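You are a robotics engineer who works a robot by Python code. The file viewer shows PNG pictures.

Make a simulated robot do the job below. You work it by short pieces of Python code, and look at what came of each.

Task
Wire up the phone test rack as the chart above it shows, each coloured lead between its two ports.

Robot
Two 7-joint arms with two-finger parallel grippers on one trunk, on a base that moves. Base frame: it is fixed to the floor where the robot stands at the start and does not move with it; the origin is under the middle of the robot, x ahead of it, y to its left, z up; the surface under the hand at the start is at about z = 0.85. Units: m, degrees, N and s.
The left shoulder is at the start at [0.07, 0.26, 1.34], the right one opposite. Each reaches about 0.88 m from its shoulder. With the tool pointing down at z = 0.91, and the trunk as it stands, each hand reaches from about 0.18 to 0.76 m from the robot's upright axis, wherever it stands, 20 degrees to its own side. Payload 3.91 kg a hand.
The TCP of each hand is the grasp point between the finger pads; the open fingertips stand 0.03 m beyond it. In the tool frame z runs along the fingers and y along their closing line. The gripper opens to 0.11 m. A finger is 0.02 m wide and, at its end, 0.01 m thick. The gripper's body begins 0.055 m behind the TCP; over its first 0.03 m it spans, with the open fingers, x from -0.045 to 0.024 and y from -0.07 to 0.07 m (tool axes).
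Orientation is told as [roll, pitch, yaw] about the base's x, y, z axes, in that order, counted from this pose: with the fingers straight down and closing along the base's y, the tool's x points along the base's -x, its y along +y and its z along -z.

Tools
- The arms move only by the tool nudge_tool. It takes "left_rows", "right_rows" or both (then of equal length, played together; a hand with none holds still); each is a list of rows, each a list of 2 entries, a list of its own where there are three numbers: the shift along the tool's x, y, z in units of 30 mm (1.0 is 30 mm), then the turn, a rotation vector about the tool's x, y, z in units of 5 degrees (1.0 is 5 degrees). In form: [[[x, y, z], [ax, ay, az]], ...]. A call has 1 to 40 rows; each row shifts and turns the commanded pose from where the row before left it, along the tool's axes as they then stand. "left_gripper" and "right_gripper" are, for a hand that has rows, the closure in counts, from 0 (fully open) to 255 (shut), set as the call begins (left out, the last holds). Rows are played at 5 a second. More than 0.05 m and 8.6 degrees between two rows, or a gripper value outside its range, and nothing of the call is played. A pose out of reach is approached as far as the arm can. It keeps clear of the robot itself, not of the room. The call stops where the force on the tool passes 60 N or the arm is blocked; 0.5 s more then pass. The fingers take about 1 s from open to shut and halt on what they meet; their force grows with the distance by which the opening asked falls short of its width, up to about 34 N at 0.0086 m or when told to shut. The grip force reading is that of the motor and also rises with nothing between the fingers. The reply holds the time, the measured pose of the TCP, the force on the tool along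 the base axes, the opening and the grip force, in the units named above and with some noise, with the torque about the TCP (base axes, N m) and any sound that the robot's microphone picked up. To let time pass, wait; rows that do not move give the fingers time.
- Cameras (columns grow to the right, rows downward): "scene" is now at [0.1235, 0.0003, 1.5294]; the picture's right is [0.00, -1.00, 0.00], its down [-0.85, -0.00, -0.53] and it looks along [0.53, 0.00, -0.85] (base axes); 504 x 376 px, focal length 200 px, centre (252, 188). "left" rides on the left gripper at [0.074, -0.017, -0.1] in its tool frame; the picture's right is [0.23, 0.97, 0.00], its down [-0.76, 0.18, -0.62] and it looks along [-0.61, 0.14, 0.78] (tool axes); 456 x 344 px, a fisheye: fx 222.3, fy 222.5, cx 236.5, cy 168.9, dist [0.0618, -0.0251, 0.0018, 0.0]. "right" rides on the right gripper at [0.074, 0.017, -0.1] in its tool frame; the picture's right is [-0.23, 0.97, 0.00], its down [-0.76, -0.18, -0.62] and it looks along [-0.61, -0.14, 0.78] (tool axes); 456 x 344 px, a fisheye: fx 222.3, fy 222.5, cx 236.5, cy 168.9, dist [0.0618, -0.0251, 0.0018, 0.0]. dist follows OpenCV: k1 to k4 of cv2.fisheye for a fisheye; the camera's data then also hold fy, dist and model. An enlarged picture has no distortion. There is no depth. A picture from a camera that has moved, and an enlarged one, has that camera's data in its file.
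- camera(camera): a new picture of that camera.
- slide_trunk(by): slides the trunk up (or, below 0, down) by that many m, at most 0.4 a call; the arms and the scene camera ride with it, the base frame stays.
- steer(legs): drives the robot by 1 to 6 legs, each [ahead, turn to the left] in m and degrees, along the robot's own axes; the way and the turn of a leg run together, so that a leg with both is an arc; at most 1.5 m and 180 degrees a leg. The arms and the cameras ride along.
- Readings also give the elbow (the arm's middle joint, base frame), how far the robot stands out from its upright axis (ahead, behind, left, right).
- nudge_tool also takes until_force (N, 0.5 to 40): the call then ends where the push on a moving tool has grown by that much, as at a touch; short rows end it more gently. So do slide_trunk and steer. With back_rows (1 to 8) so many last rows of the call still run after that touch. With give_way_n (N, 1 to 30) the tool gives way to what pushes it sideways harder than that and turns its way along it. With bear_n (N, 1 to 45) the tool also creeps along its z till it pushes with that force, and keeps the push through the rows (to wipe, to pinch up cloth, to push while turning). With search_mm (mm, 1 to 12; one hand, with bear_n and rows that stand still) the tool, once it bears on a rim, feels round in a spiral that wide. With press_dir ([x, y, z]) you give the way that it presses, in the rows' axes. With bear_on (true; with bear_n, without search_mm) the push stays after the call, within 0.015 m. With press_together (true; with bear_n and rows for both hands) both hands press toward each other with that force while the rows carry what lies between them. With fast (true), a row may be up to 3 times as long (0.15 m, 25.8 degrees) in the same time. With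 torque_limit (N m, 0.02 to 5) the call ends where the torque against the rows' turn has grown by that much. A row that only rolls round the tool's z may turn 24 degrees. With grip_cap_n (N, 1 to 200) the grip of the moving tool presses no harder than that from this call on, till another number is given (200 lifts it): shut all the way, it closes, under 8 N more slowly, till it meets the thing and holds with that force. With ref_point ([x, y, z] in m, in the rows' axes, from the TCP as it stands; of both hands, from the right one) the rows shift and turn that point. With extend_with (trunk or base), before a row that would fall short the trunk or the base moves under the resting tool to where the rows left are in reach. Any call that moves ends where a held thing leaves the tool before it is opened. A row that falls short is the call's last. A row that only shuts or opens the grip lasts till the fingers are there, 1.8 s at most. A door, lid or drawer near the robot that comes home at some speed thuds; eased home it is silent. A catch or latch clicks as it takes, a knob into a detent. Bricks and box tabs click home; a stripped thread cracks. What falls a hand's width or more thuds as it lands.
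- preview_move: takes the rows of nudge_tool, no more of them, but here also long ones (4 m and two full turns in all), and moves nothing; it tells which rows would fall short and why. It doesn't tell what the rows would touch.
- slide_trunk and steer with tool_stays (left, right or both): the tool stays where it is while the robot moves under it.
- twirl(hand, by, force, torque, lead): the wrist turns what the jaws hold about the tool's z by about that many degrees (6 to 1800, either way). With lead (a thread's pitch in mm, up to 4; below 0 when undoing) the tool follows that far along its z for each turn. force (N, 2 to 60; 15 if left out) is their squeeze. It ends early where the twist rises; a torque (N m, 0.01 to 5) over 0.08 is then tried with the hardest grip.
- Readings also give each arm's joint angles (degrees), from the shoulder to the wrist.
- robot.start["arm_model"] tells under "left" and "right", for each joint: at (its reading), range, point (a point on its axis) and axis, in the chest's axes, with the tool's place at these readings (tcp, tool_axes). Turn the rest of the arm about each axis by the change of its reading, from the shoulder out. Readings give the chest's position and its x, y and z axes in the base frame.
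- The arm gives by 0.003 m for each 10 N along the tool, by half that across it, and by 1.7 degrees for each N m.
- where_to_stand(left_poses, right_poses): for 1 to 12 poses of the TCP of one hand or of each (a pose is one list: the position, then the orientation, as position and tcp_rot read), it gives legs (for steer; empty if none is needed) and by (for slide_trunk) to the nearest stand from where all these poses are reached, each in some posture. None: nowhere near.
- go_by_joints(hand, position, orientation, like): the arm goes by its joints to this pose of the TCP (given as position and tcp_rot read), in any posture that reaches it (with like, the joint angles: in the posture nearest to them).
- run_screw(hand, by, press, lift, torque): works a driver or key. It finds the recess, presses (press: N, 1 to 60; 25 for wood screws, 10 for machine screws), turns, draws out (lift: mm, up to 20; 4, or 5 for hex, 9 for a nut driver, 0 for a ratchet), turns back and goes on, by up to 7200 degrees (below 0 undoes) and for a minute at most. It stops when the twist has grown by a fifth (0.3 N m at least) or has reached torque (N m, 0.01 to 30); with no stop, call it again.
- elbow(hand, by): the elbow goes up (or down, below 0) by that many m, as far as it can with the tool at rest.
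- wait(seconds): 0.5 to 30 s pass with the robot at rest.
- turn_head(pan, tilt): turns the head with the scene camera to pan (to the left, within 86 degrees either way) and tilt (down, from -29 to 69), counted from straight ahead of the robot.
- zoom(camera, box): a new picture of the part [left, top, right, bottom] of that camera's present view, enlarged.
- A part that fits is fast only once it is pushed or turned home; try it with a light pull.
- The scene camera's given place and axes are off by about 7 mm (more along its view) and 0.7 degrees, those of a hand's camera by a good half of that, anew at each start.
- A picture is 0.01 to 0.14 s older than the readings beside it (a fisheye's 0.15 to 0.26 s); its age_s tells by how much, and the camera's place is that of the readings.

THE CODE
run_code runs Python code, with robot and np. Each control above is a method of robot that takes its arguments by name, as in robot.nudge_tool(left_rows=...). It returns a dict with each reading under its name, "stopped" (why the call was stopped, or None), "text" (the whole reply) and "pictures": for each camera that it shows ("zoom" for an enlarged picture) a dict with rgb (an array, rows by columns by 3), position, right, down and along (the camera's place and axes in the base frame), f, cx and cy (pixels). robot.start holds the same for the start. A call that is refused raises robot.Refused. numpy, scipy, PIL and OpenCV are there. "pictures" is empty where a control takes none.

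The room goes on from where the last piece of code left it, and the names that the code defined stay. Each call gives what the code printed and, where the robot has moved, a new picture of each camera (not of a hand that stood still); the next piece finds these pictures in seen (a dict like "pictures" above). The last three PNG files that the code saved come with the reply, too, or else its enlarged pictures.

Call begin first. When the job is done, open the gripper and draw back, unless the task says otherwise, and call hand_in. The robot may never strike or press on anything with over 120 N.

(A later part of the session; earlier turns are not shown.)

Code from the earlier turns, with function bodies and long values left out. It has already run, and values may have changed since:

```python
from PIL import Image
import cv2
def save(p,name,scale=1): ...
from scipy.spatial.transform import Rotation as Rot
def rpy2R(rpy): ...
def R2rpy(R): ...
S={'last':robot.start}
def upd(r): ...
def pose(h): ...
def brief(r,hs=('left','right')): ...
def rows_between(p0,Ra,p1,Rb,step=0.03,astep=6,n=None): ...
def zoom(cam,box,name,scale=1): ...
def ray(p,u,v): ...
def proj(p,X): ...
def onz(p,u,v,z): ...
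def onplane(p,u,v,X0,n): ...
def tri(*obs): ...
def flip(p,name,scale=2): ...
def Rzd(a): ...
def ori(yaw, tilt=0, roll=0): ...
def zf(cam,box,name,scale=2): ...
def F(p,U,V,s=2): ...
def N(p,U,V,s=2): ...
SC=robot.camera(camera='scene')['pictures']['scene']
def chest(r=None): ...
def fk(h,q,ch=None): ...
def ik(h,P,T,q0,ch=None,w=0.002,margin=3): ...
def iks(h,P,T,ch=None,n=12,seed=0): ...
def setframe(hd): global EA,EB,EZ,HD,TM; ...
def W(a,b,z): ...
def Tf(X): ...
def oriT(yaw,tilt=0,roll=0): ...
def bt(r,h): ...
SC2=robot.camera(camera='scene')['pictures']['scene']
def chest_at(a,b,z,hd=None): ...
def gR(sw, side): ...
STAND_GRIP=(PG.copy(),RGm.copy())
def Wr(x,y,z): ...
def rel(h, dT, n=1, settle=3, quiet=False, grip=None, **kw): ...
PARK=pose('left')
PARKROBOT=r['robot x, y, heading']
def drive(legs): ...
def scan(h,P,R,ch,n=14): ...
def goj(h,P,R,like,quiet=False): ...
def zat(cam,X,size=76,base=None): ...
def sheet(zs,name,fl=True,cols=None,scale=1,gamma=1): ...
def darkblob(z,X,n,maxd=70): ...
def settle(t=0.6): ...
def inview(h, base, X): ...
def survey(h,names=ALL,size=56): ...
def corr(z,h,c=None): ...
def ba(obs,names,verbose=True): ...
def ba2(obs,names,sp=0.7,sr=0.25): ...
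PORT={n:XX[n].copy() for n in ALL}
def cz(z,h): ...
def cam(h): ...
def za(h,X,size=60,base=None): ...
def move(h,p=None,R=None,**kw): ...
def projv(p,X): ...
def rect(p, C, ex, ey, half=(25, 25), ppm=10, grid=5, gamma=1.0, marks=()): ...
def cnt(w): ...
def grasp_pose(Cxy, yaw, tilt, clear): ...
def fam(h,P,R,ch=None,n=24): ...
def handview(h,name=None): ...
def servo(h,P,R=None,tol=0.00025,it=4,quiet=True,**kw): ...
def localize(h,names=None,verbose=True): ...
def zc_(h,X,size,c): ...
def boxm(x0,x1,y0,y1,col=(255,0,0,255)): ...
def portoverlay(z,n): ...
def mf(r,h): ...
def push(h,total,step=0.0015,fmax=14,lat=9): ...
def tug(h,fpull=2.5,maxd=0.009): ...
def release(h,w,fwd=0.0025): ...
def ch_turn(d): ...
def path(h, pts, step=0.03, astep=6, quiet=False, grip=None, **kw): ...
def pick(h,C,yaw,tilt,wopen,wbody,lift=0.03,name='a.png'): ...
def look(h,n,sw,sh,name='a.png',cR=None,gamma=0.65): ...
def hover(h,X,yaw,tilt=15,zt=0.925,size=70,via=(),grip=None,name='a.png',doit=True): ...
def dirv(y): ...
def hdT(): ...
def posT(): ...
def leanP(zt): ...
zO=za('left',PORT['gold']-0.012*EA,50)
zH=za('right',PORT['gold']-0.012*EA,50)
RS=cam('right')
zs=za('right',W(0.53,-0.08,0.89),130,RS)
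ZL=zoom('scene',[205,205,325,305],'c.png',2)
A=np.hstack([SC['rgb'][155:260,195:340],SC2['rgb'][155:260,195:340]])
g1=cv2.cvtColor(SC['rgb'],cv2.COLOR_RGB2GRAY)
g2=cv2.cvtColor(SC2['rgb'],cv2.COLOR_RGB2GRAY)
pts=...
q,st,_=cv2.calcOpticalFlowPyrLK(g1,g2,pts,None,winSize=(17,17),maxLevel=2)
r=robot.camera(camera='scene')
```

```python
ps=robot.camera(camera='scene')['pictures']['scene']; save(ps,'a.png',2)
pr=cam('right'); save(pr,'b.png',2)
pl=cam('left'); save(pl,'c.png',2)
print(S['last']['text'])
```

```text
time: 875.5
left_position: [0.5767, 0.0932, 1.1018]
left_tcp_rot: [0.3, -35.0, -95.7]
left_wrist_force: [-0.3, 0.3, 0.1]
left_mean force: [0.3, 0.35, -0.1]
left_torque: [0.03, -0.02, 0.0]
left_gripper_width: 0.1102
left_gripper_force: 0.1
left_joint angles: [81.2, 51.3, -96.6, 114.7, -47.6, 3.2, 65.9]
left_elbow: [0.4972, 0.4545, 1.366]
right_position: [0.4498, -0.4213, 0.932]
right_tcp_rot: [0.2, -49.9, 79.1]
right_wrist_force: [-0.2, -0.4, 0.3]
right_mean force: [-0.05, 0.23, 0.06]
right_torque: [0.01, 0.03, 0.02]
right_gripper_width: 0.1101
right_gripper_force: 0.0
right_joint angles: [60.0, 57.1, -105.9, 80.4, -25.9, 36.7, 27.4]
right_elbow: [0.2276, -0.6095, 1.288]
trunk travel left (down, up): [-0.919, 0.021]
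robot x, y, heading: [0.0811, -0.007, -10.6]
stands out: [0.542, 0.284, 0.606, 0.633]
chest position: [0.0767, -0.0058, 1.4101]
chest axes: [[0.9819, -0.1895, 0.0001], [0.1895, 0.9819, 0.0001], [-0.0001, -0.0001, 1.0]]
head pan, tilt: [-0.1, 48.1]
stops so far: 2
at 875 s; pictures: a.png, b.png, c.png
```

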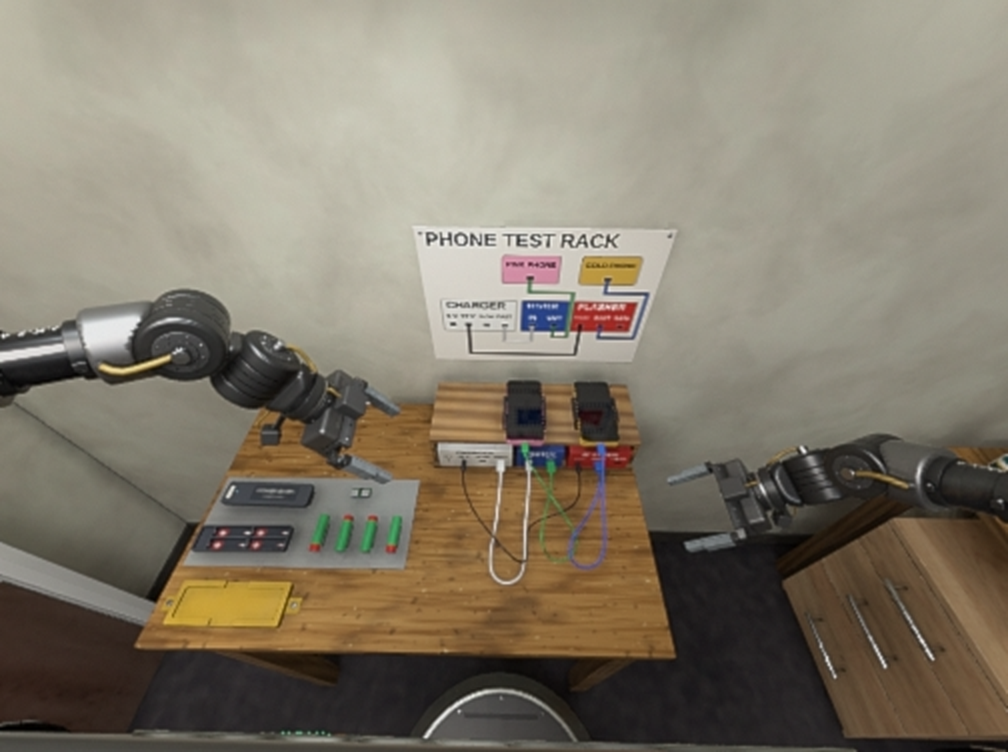

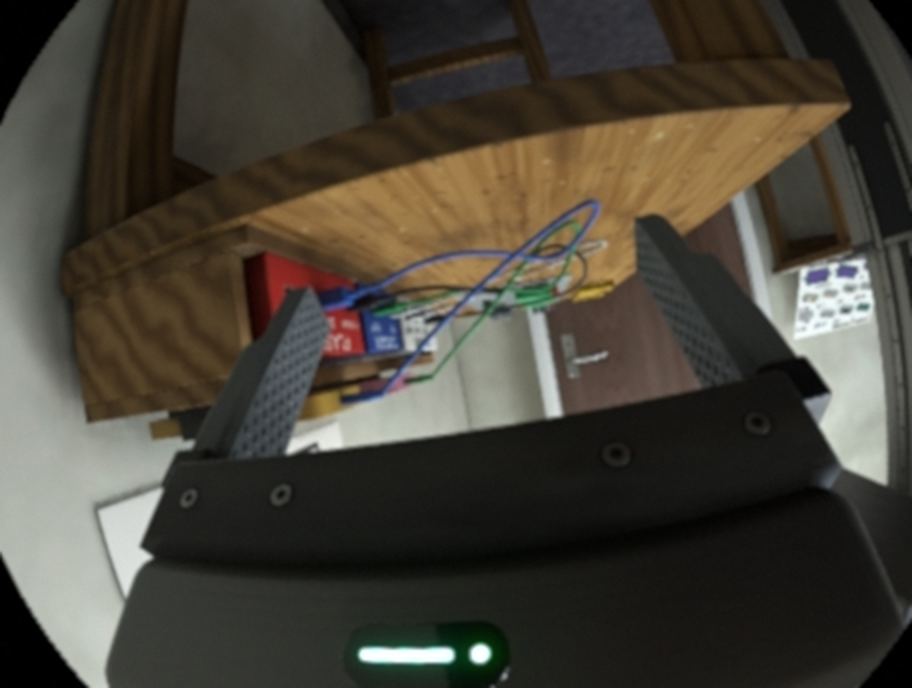

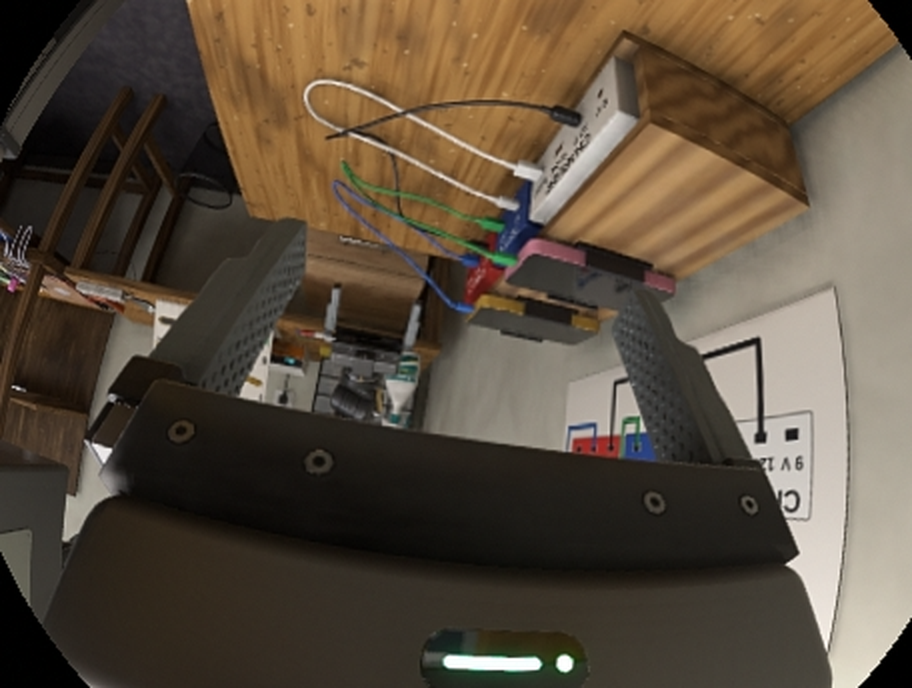

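```python
p0=robot.start['pictures']['scene']; save(p0,'a.png',2)
print({k:v for k,v in p0.items() if k!='rgb'})
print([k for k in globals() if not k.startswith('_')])
```

```text
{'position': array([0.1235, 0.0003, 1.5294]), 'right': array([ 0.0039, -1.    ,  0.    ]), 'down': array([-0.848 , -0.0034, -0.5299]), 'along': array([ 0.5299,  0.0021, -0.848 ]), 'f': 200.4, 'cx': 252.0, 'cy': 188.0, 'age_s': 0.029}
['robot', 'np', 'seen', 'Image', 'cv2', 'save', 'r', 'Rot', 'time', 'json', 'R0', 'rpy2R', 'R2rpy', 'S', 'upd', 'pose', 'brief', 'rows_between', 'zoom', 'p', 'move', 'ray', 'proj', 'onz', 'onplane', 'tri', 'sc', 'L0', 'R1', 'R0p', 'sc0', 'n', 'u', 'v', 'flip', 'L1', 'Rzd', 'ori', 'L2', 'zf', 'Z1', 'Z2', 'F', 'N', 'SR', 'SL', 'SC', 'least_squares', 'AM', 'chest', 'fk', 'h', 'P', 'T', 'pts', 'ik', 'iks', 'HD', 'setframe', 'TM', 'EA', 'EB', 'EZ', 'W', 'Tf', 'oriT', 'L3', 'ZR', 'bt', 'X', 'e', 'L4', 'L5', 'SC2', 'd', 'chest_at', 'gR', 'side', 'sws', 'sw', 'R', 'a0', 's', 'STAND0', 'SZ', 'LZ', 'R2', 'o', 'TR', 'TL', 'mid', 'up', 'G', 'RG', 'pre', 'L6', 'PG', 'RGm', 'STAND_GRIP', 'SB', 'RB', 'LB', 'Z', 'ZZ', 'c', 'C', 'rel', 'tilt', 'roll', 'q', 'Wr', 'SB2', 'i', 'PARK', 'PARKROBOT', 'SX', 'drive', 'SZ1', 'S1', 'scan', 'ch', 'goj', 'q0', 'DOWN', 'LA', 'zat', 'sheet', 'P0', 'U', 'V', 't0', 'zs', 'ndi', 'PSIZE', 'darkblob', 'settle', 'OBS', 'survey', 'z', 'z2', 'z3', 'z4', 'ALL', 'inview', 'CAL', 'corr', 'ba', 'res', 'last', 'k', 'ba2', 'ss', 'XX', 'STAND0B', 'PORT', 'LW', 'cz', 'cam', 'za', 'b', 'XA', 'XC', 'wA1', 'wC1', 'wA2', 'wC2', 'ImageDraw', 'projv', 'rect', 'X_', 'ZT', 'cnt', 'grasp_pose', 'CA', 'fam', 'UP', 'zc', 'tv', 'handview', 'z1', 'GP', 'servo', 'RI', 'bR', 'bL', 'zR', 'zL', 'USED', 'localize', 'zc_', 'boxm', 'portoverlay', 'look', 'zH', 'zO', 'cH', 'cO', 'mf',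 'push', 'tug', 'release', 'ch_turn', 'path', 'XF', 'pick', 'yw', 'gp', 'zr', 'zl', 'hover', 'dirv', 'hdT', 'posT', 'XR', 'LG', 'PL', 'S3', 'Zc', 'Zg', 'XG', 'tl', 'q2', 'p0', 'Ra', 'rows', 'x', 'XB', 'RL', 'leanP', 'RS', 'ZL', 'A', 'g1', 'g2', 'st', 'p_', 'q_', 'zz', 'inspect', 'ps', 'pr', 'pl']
at 875 s; pictures: a.png
```

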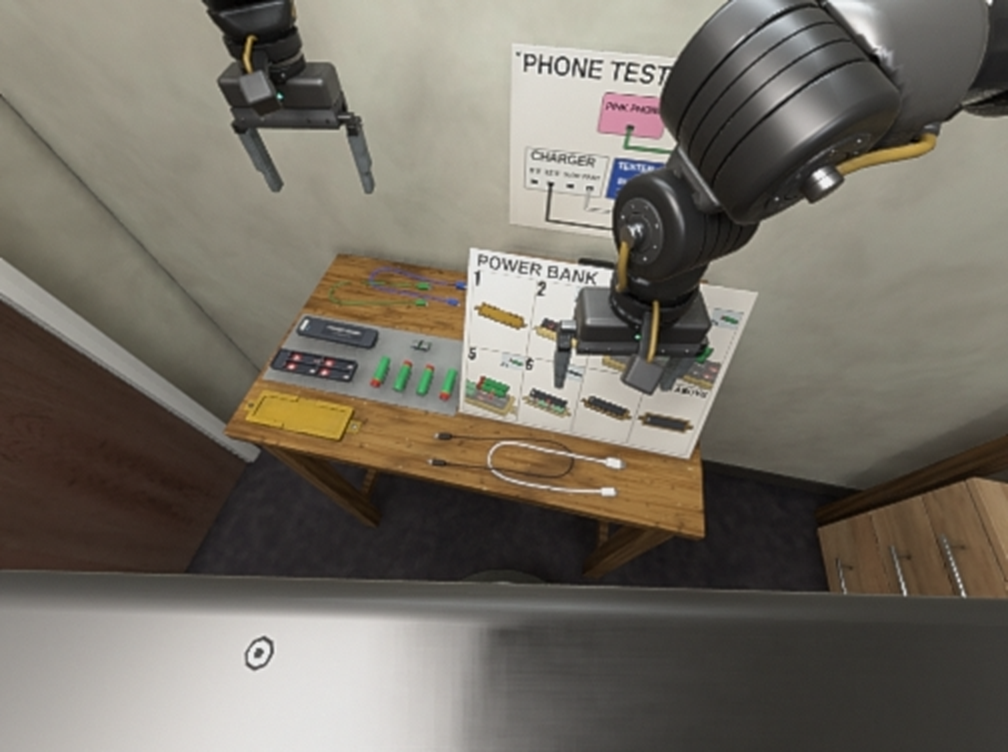

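```python
r=path('right',[(W(0.50,-0.31,1.0),90,45),(W(0.435,-0.16,0.96),90,20)],grip=cnt(0.03))
settle(); b=cam('right'); XBa=W(0.435,-0.139,0.853)
z=za('right',XBa,130,b)
zs_=za('scene',XBa,60,robot.camera(camera='scene')['pictures']['scene']) if False else zat('scene',XBa,60)
sheet([rect(z,XBa,-EB,EA,half=(50,50),ppm=6,grid=10,gamma=0.8),rect(zs_,XBa,-EB,EA,half=(50,50),ppm=6,grid=10,gamma=0.8)],'a.png',fl=False)
flip(b,'b.png',2)
```

```text
t=878.5 None right T-pos=[ 0.4359 -0.1576  0.9592] rot=[-0.1, -20.0, 79.3] F=[ 0.7 -0.7  0.3] Tq=[ 0.01  0.03 -0.01] w=0.0301 gf=0.0 j=[69.9, 39.3, -111.0, 119.7, -45.7, -23.8, 67.2]
at 879 s; pictures: scene, right, a.png, b.png
```

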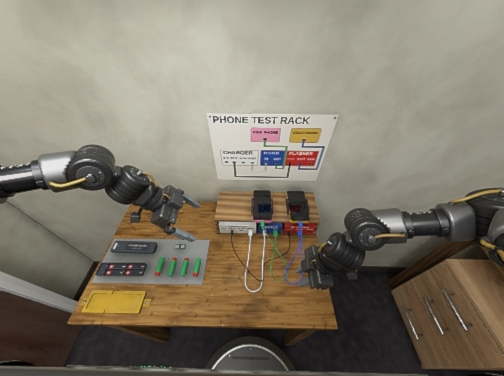

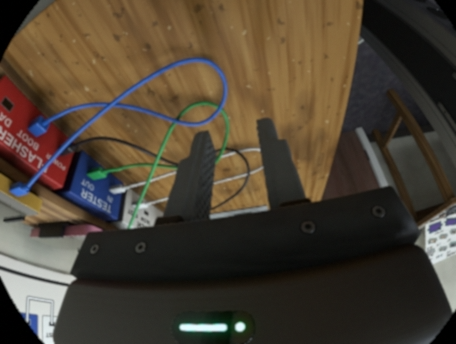

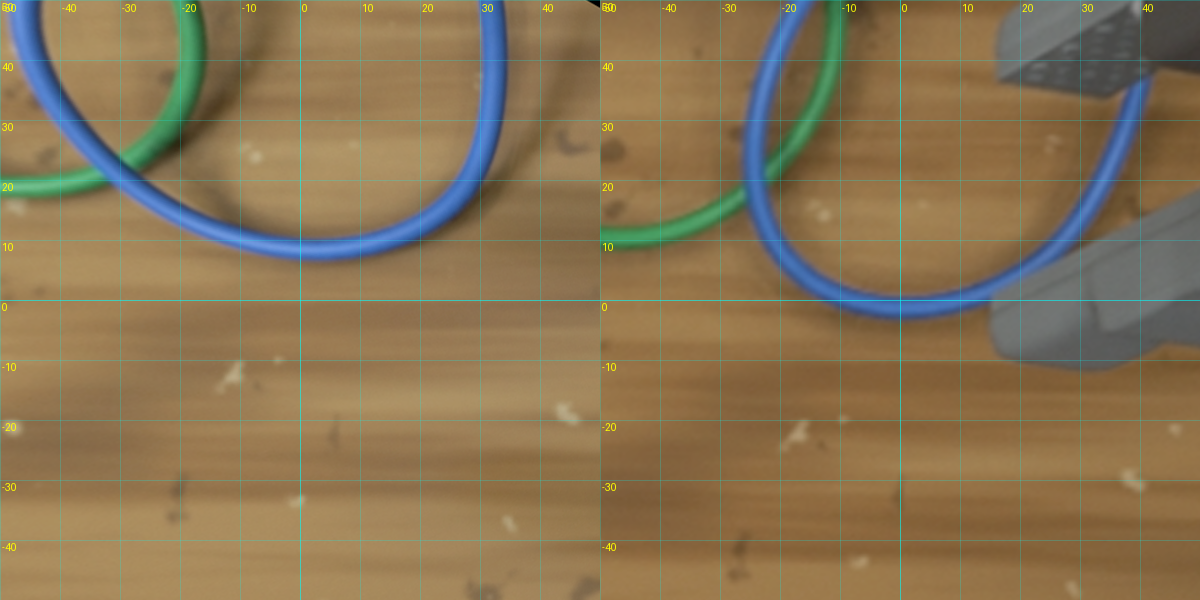

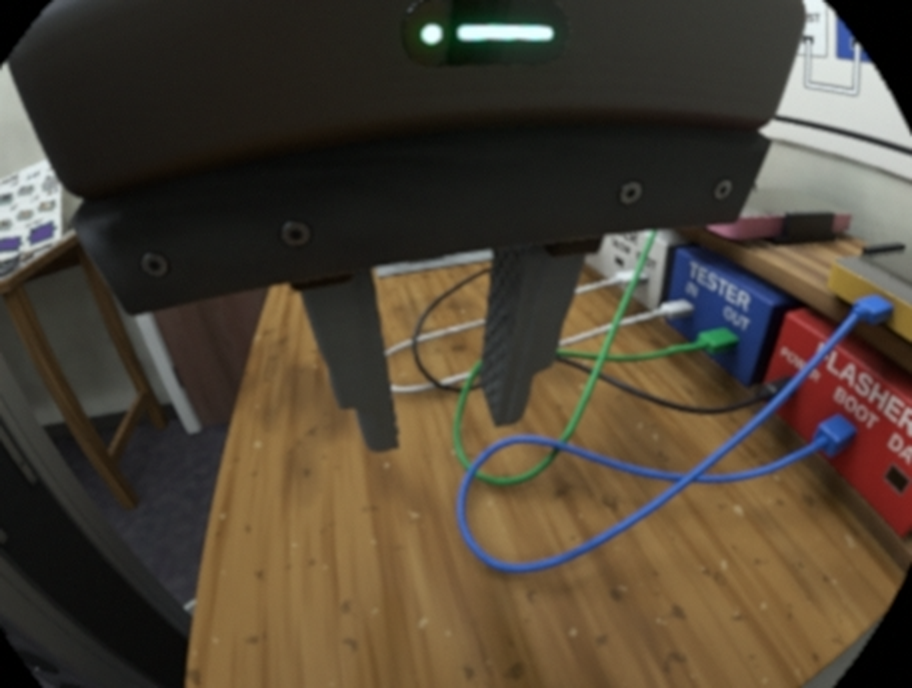

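```python
r=path('left',[(W(0.45,0.20,1.05),-85,45),(W(0.42,0.21,0.96),-80,55)],grip=0)
C=W(0.444,-0.148,0.85)
P,R=grasp_pose(C,90,15,0.03); r=move('right',P,R,grip=cnt(0.018),step=0.015,quiet=True)
P,R=grasp_pose(C,90,15,0.0025); r=move('right',P,R,step=0.004,until_force=4)
z1=handview('right'); bl=cam('left'); zl=za('left',W(0.45,-0.1,0.87),110,bl)
sheet([z1,zl],'a.png')
```

```text
t=881.4 None left T-pos=[0.4199 0.211  0.96  ] rot=[0.1, -54.5, -90.9] F=[-0.4  0.2 -0.2] Tq=[ 0.   -0.02  0.01] w=0.1102 gf=0.0 j=[46.0, 61.8, -101.4, 114.4, -8.4, 3.8, 37.6]
t=885.5 None right T-pos=[ 0.4446 -0.1549  0.8827] rot=[0.1, -14.7, 79.3] F=[-0.1 -0.4  0.2] Tq=[-0.02 -0.    0.  ] w=0.018 gf=0.0 j=[64.2, 32.8, -113.8, 107.1, -43.3, -25.3, 62.4]
at 886 s; pictures: scene, right, left, a.png
```

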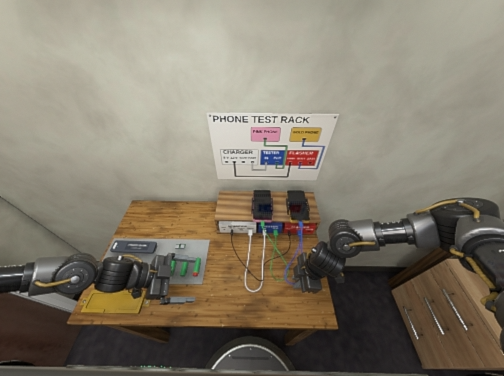

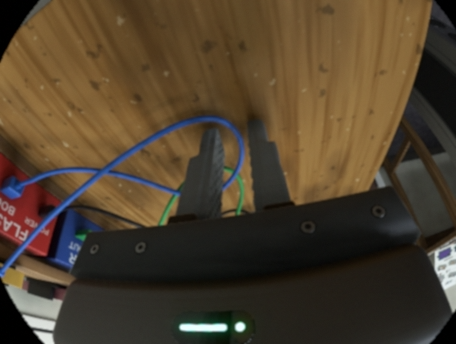

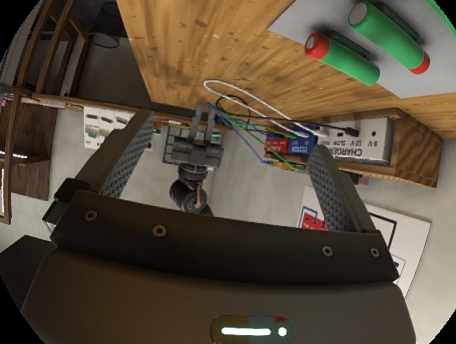

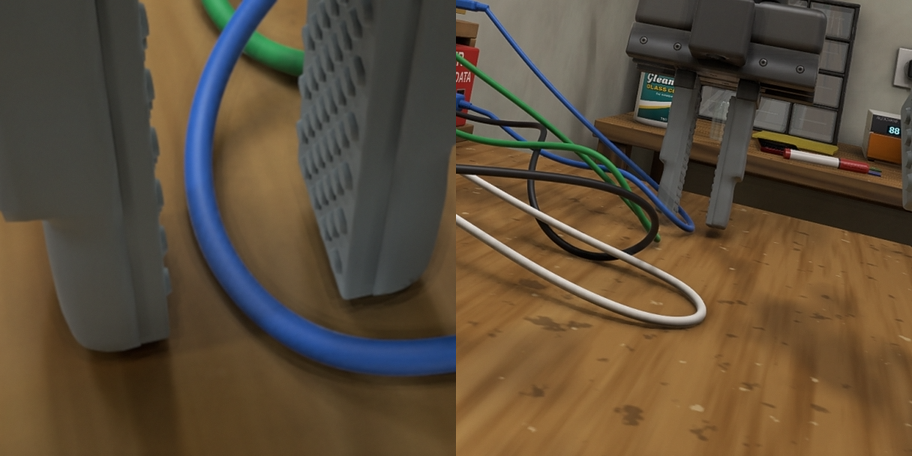

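```python
r=rel('right',[-0.002,0.002,-0.0012],n=2,settle=2,until_force=3,quiet=True)
r=rel('right',[0,0,0],grip=cnt(0.008),settle=3,quiet=True)
r=rel('right',[0,0,0],grip=cnt(0.0015),settle=6)
z1=handview('right')
def tip(h): p,R=pose(h); return p+0.03*R[:,2]
def RT(ax,deg): return Rot.from_rotvec(np.array(ax)*np.radians(deg)).as_matrix()
def tipmove(h,X,R,**kw): return move(h,X-0.03*R[:,2],R,**kw)
print(Tf(tip('right')))
R_=oriT(90,15)
r=tipmove('right',W(0.443,-0.150,0.875),R_,step=0.005,until_force=2.5)
z2=handview('right'); bl=cam('left'); zl=za('left',W(0.5,-0.1,0.89),130,bl)
sheet([z1,z2,zl],'a.png')
```

```text
t=890.5 None right T-pos=[ 0.4425 -0.1534  0.8832] rot=[0.1, -14.6, 79.6] F=[-0.2 -0.4  0.6] Tq=[ 0.01  0.01 -0.05] w=0.0024 gf=33.9 j=[64.0, 32.6, -113.8, 107.2, -43.4, -25.5, 62.4]
[ 0.4425 -0.146   0.8542]
t=892.7 None right T-pos=[ 0.4437 -0.1592  0.9025] rot=[0.1, -15.2, 79.2] F=[ 0.   0.3 -0.3] Tq=[ 0.03 -0.03  0.01] w=0.0024 gf=34.2 j=[65.9, 34.4, -112.9, 110.8, -45.4, -25.3, 64.7]
at 893 s; pictures: scene, right, a.png
```

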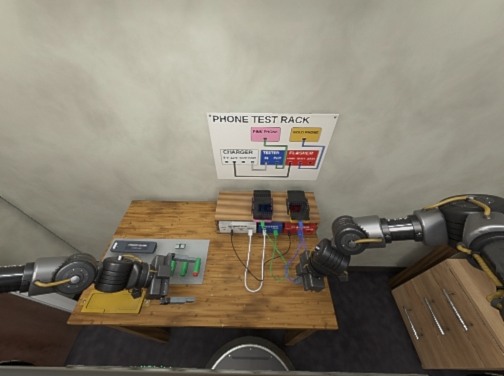

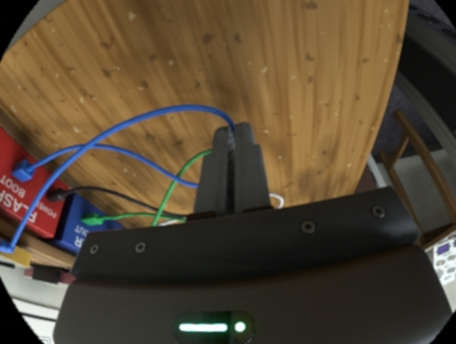

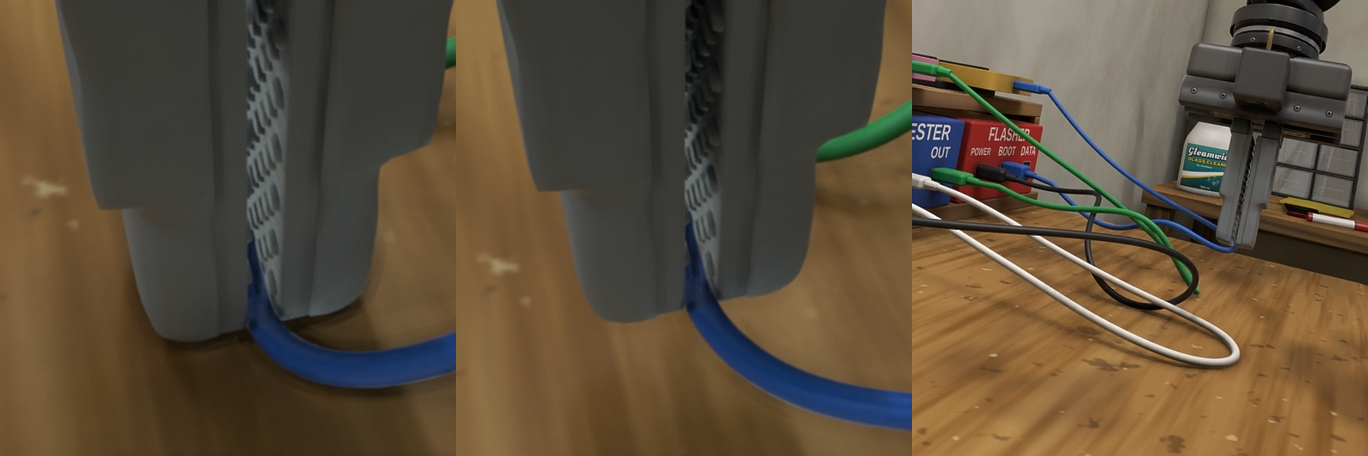

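```python
def looppose(C0,rad,az,el,yaw0=90,tilt=15,k=1.0):
    # C0: T point at the plugs; az: deg to the right (-b) of straight out; el: deg above level
    d=np.array([-np.cos(np.radians(az))*np.cos(np.radians(el)),-np.sin(np.radians(az))*np.cos(np.radians(el)),np.sin(np.radians(el))])
    return W(*(np.array(C0)+rad*d))
Rz_=lambda az,lean: RT(EZ,az)@RT(EB,lean)@oriT(90,15)
C0=[0.603,-0.182,0.887]
r=tipmove('right',looppose(C0,0.162,10,5),Rz_(15,5),step=0.008,until_force=2.0)
r=tipmove('right',looppose(C0,0.162,30,22),Rz_(30,0),step=0.008,until_force=2.0)
settle(); print(mf(S['last'],'right'))
bl=cam('left'); zl=za('left',W(0.5,-0.15,0.91),130,bl); br=cam('right'); zs_=zat('scene',W(0.52,-0.15,0.88),110)
sheet([zl,{'rgb':zs_['rgb'][::-1,::-1]}],'a.png'); flip(br,'b.png')
```

```text
t=896.5 None right T-pos=[ 0.4478 -0.2155  0.9315] rot=[5.2, -14.8, 93.3] F=[ 0.  -0.1 -0.6] Tq=[ 0.02  0.   -0.01] w=0.0024 gf=34.5 j=[73.0, 39.5, -115.3, 109.7, -50.6, -10.8, 49.2]
t=900.0 None right T-pos=[ 0.4757 -0.2648  0.9768] rot=[0.1, -14.8, 109.0] F=[-0.4  0.  -0.2] Tq=[-0.01 -0.    0.  ] w=0.0021 gf=33.9 j=[80.3, 46.2, -115.5, 110.8, -53.7, -4.6, 30.4]
[-0.1836 -0.1057  0.39  ]
at 901 s; pictures: scene, right, a.png, b.png
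```

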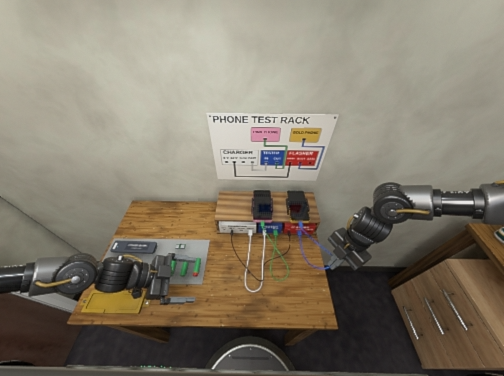

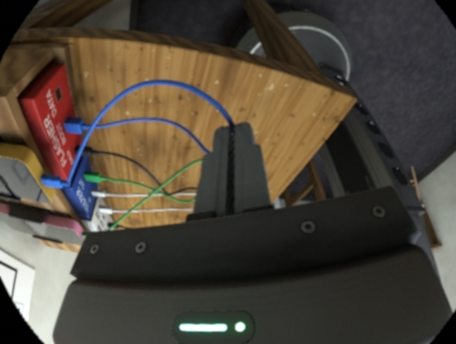

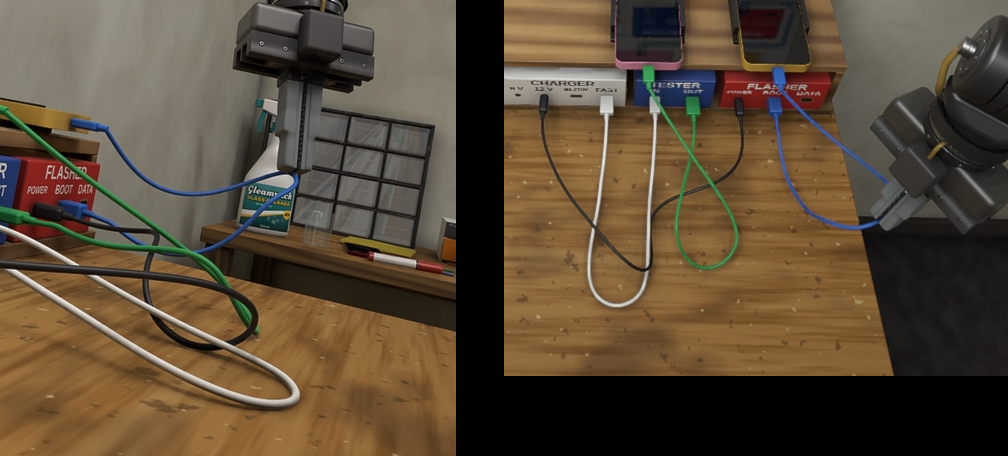

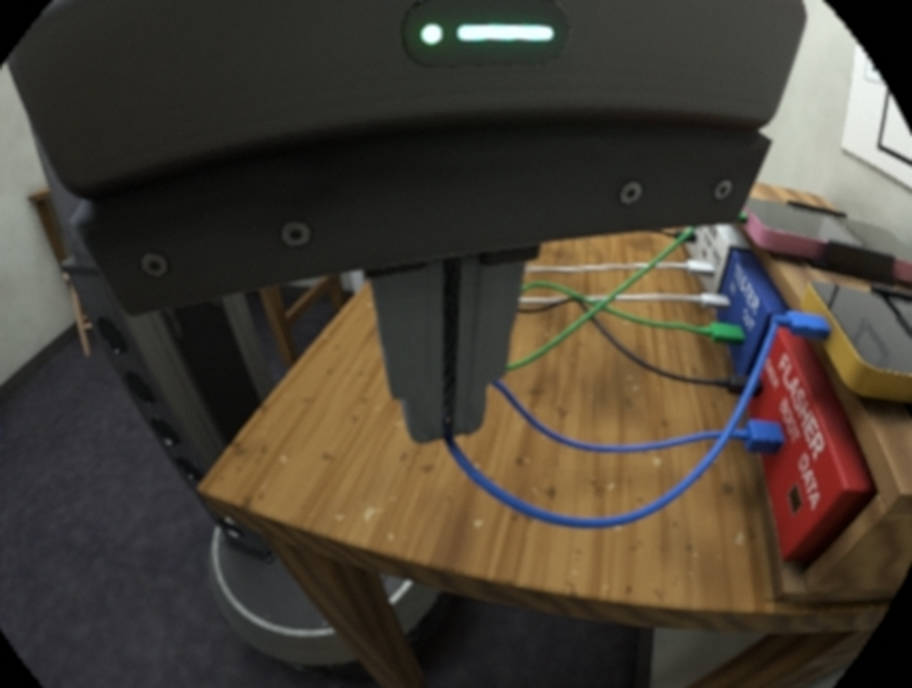

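```python
r=tipmove('right',looppose(C0,0.160,26,4),Rz_(26,0),step=0.008,until_force=2.0)
r=rel('right',[0,0,0],grip=cnt(0.02),settle=6)
r=rel('right',[0,0,0.04],n=4)
settle(1.5)
def views(name='a.png'):
    bl=cam('left'); zl=za('left',W(0.5,-0.12,0.89),130,bl); zs_=zat('scene',W(0.52,-0.09,0.88),110)
    sheet([zl,{'rgb':zs_['rgb'][::-1,::-1]}],name,scale=1.4); return zl,zs_
zl,zs_=views(); br=cam('right'); flip(br,'b.png')
```

```text
t=903.2 None right T-pos=[ 0.463  -0.2565  0.9269] rot=[-0.1, -15.1, 105.8] F=[-0.3 -0.3  0.2] Tq=[-0.04 -0.02 -0.01] w=0.0021 gf=33.7 j=[73.3, 44.5, -116.6, 106.5, -47.6, -8.8, 29.4]
t=905.2 None right T-pos=[ 0.4631 -0.2564  0.9268] rot=[-0.1, -15.1, 105.8] F=[ 0.1  0.5 -0.4] Tq=[ 0.02  0.01 -0.02] w=0.0204 gf=0.1 j=[73.3, 44.5, -116.6, 106.5, -47.6, -8.8, 29.4]
t=906.7 None right T-pos=[ 0.4637 -0.2589  0.968 ] rot=[-0.1, -15.1, 105.8] F=[-0.7 -0.3  0. ] Tq=[-0.03  0.   -0.01] w=0.0204 gf=0.0 j=[77.8, 46.8, -114.9, 112.3, -52.2, -7.8, 33.4]
at 908 s; pictures: scene, right, a.png, b.png
```

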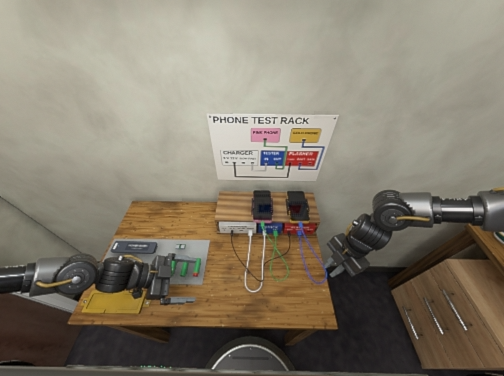

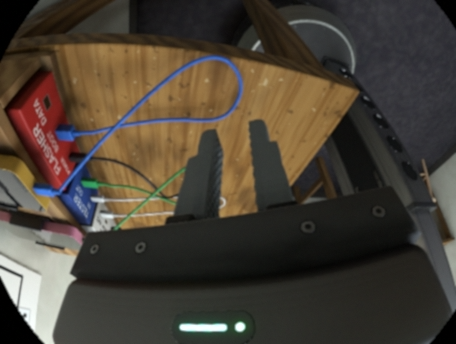

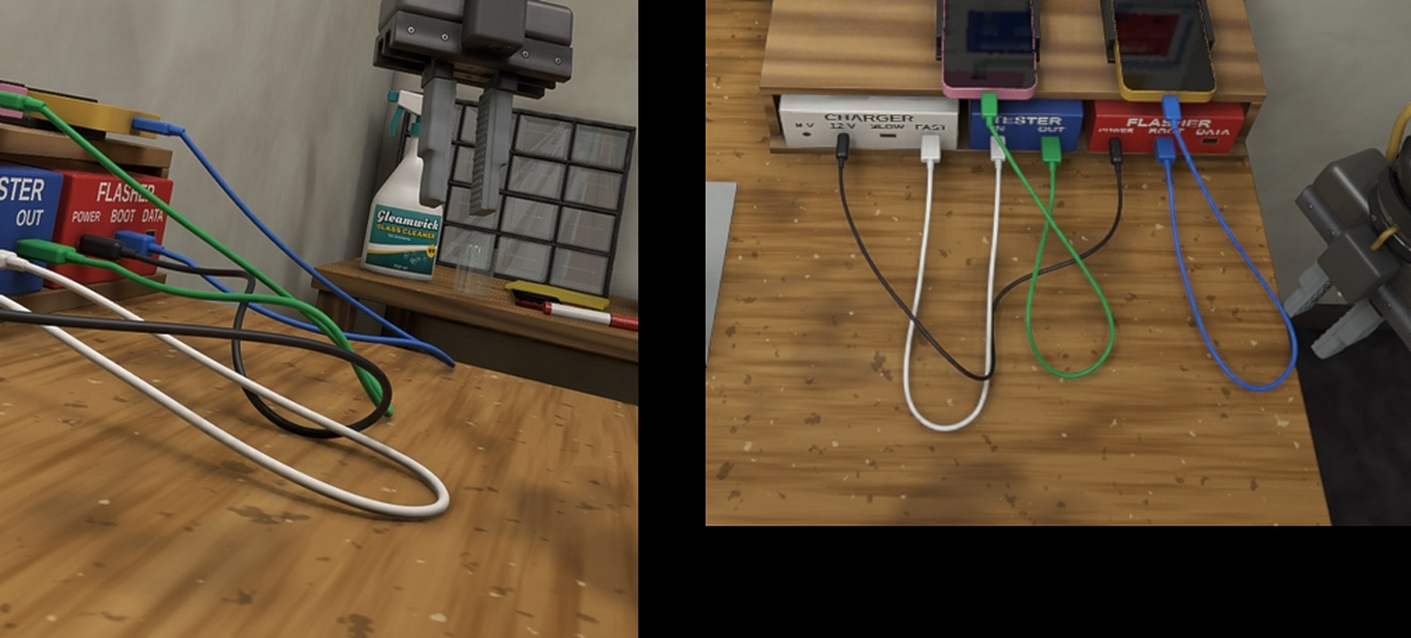

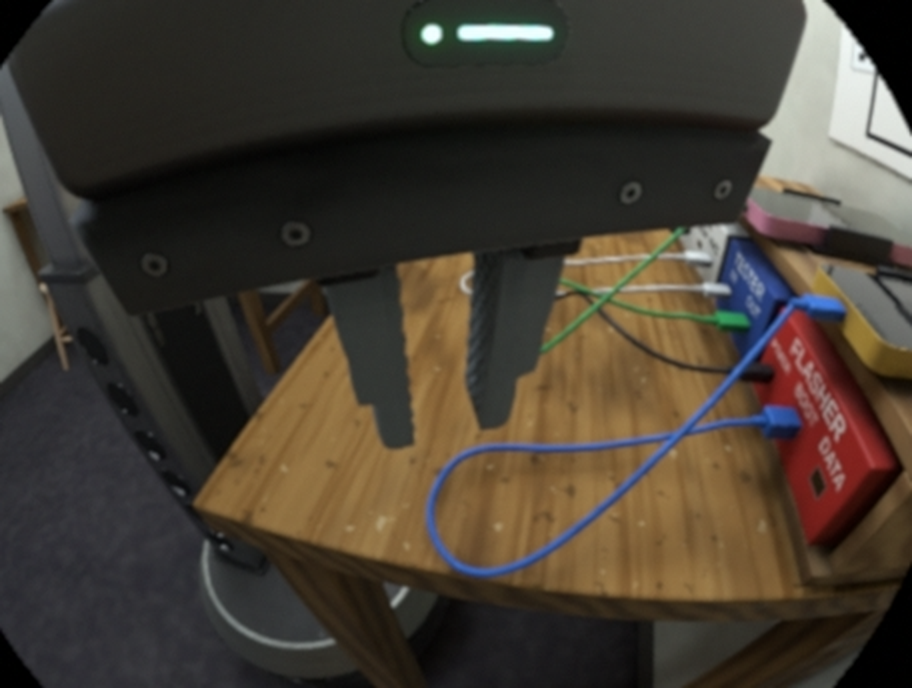

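```python
print(STAND_GRIP, PARK, PARKROBOT)
def RB_(x,y,z):
    X,Y,H=S['last']['robot x, y, heading']; c,s=np.cos(np.radians(H)),np.sin(np.radians(H))
    return np.array([X+c*x-s*y,Y+s*x+c*y,z])
r=rel('right',[0,-0.02,0.08],n=4,quiet=True)
r=path('right',[(W(0.50,-0.33,1.15),70,20),(RB_(0.53,-0.36,1.22),40,25)],grip=0)
r=path('left',[(W(0.45,0.20,1.12),-85,35)])
r=move('left',RB_(0.48,0.08,1.25),STAND_GRIP[1],grip=cnt(0.05))
print(r['stands out'],Tf(r['left_elbow']),Tf(r['right_elbow']))
```

```text
(array([ 0.5613, -0.1398,  1.1022]), array([[ 0.    ,  0.8471, -0.5314],
       [ 0.9472, -0.1704, -0.2716],
       [-0.3206, -0.5033, -0.8024]])) (array([-0.2259, -1.1952,  1.0513]), array([[ 0.9472, -0.1684, -0.2728],
       [ 0.0017, -0.8483,  0.5294],
       [-0.3206, -0.5019, -0.8033]])) [-0.0873, -0.6668, -101.8]
t=913.2 None right T-pos=[ 0.613  -0.3509  1.2197] rot=[0.2, -24.8, 28.7] F=[-0.1  0.6 -0.1] Tq=[0.01 0.03 0.  ] w=0.1102 gf=0.0 j=[107.5, 61.8, -103.8, 111.1, -63.9, 4.0, 101.3]
t=915.1 None left T-pos=[0.4507 0.2015 1.1202] rot=[-0.3, -35.6, -95.5] F=[ 0.7 -0.3  0.2] Tq=[-0.    0.01  0.04] w=0.1102 gf=0.1 j=[79.8, 59.1, -95.4, 135.6, -48.6, -6.2, 75.1]
t=917.4 None left T-pos=[0.56   0.0879 1.2492] rot=[-31.9, -18.5, -89.9] F=[-0.5  0.5 -0.1] Tq=[0.   0.03 0.  ] w=0.0499 gf=0.2 j=[104.4, 19.6, -102.4, 87.9, -69.4, 48.4, 80.6]
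[0.634, 0.284, 0.432, 0.654] [0.5076 0.3658 1.4934] [ 0.3412 -0.5725  1.4631]
at 917 s; pictures: scene, right, left
```

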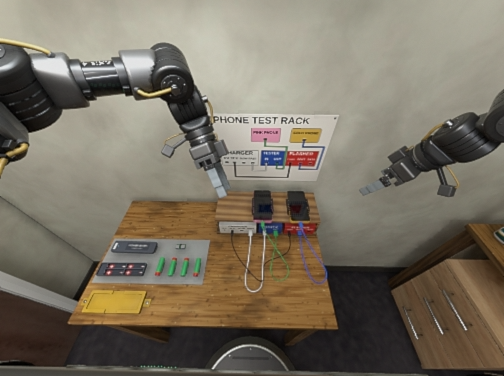

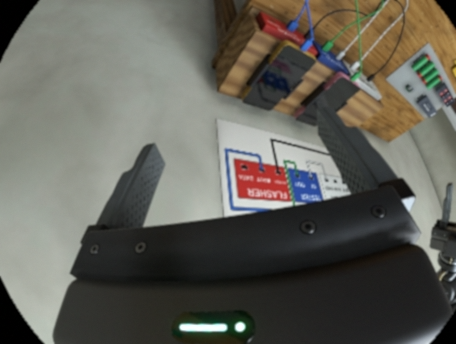

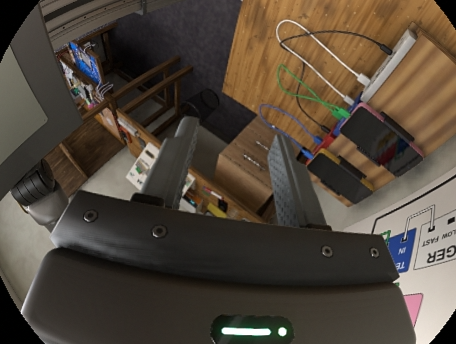

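```python
r=drive([[-0.25,0]])
r=move('right',RB_(0.58,-0.29,1.27),oriT(75,20))
print(r['stands out'],Tf(r['right_elbow']))
r=upd(robot.elbow(hand='right',by=0.08)); print(r['stands out'],Tf(r['right_elbow']),r['right_joint angles'],r['chest position'])
r=upd(robot.turn_head(pan=-80,tilt=35)); save(r['pictures']['scene'] if r['pictures'] else robot.camera(camera='scene')['pictures']['scene'],'a.png',2)
print(posT(),hdT())
```

```text
drive None [-0.163, 0.0422, -11.1] [-0.1685  0.0101  1.4104]
t=921.9 None right T-pos=[ 0.4097 -0.2834  1.2703] rot=[-0.1, -20.0, 64.4] F=[-0.1 -0.6 -0.3] Tq=[-0.    0.02  0.02] w=0.1102 gf=0.0 j=[111.4, 43.9, -104.7, 90.8, -71.2, 24.3, 66.3]
[0.651, 0.284, 0.431, 0.579] [ 0.1732 -0.4918  1.5108]
[0.651, 0.284, 0.431, 0.555] [ 0.1591 -0.463   1.5887] [129.0, 36.8, -140.3, 95.5, -40.4, 33.9, 78.3] [-0.1644, 0.0402, 1.4121]
[-0.1679  0.0114] -0.4599999999999991
at 925 s; pictures: scene, right, left, a.png
```

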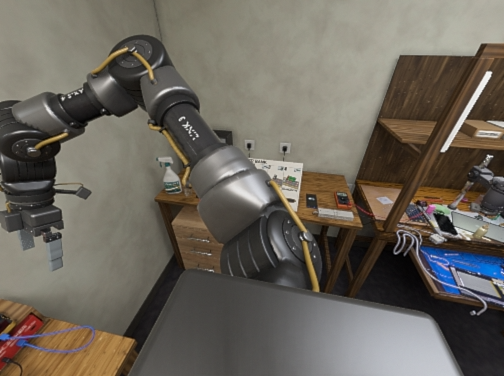

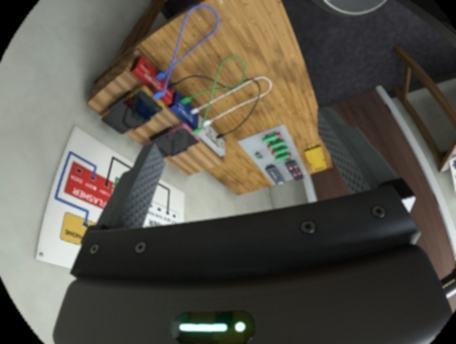

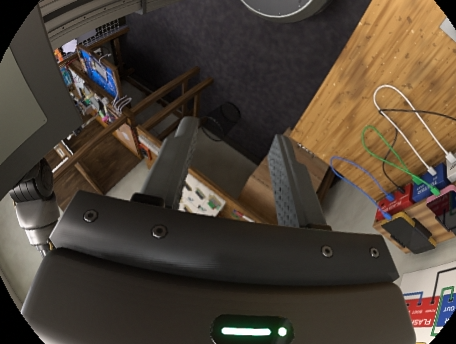

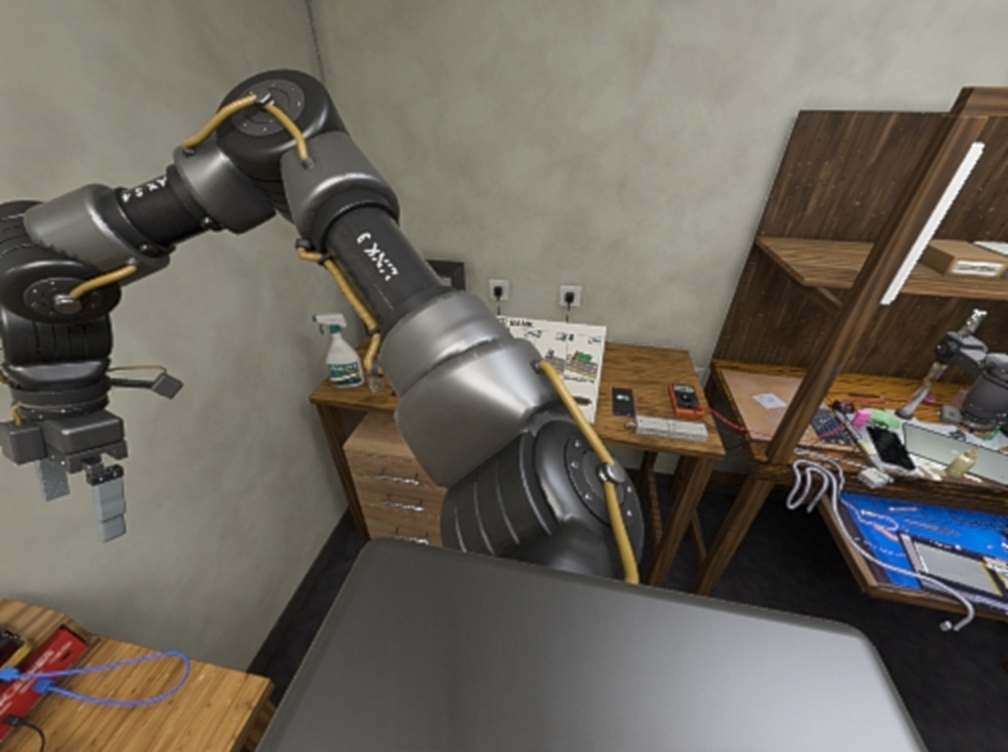

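```python
r=upd(robot.turn_head(pan=0,tilt=45))
r=drive([[0,-65-hdT()]]); print(posT(),hdT())
r=drive([[0.49,0]]); print(posT(),hdT(),r['text'].split('\n')[-3:])
r=drive([[0,-91-hdT()]]); print(posT(),hdT())
```

```text
drive None [-0.1625, 0.0356, -75.0] [-0.1685  0.0091  1.4121]
[-0.1663  0.005 ] -64.36
drive None [-0.0381, -0.4379, -75.2] [ 0.0446 -0.4394  1.4124]
[ 0.0434 -0.4374] -64.56 ['chest axes: [[0.2564, -0.9666, -0.0025], [0.9666, 0.2564, 0.0001], [0.0006, -0.0025, 1.0]]', 'head pan, tilt: [-0.1, 45.0]', 'stops so far: 2']
drive None [-0.0418, -0.4371, -101.7] [ 0.0442 -0.4366  1.4111]
[ 0.0396 -0.4373] -91.06
at 935 s; pictures: scene, right, left
```

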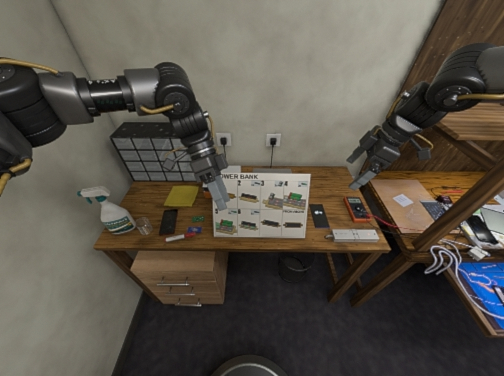

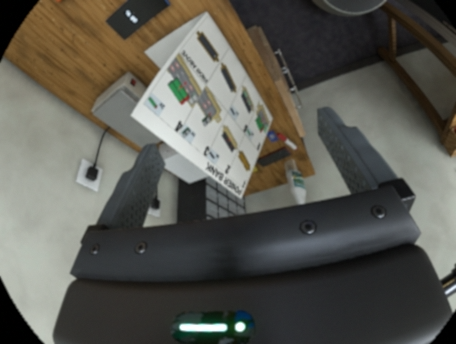

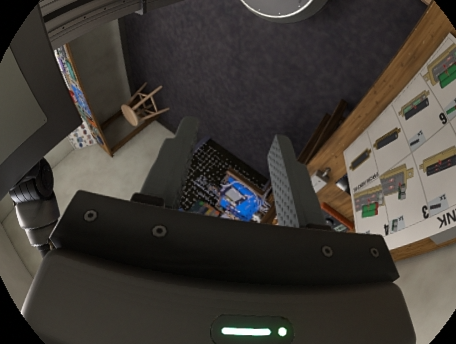

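```python
r=drive([[0.22,0]]); print(posT(),hdT())
r=upd(robot.slide_trunk(by=-0.04)); print(r['chest position'],r['stands out'])
PP,RP=PARK
pre=PP-0.085*RP[:,2]
p0_,R0_=pose('left')
rows=rows_between(p0_,R0_,pre+[0,0,0.03],RP)+rows_between(pre+[0,0,0.03],RP,pre,RP)+rows_between(pre,RP,PP,RP)
print(robot.preview_move(left_rows=rows)['text'])
print(Tf(p0_),Tf(pre),Tf(PP))
```

```text
drive None [-0.0848, -0.6525, -101.8] [ 0.0378 -0.6598  1.4113]
[ 0.0371 -0.6569] -91.16
[-0.0841, -0.6526, 1.3705] [0.65, 0.284, 0.431, 0.555]
every row is in reach
[ 0.1116 -1.1423  1.2103] [ 0.0298 -1.2563  1.1196] [-0.0013 -1.2164  1.0513]
at 939 s; pictures: scene, right, left
```

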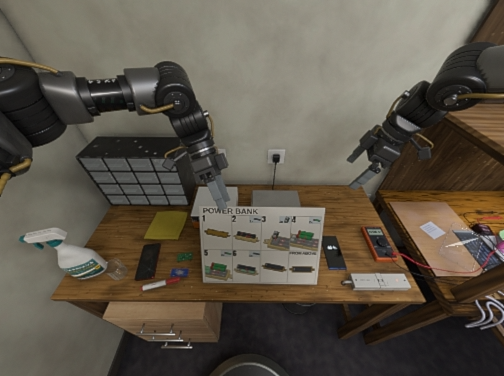

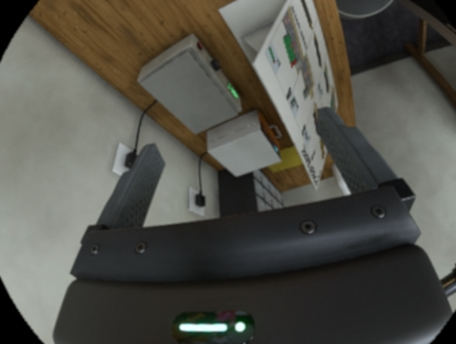

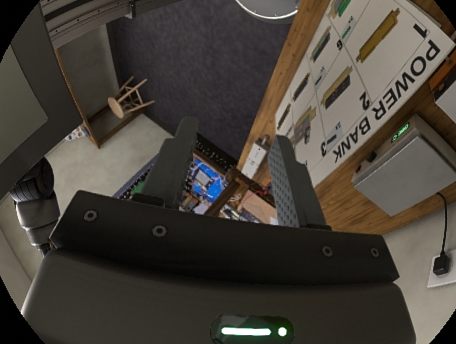

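```python
r=move('left',pre+[0,0,0.03],RP,quiet=True,step=0.02)
r=move('left',pre,RP,step=0.01,until_force=4)
settle(); bl=cam('left'); flip(bl,'a.png'); br=cam('right'); zr=za('right',PP+[0,0,-0.08],170,br); flip(zr,'b.png',2)
```

```text
t=943.6 None left T-pos=[ 0.0285 -1.2556  1.1177] rot=[-32.1, -19.0, -179.7] F=[0.7 0.1 0.1] Tq=[ 0.02 -0.01  0.01] w=0.0499 gf=0.0 j=[96.0, -11.7, -138.6, 33.9, -50.6, 80.1, 71.2]
at 944 s; pictures: scene, left, a.png, b.png
```

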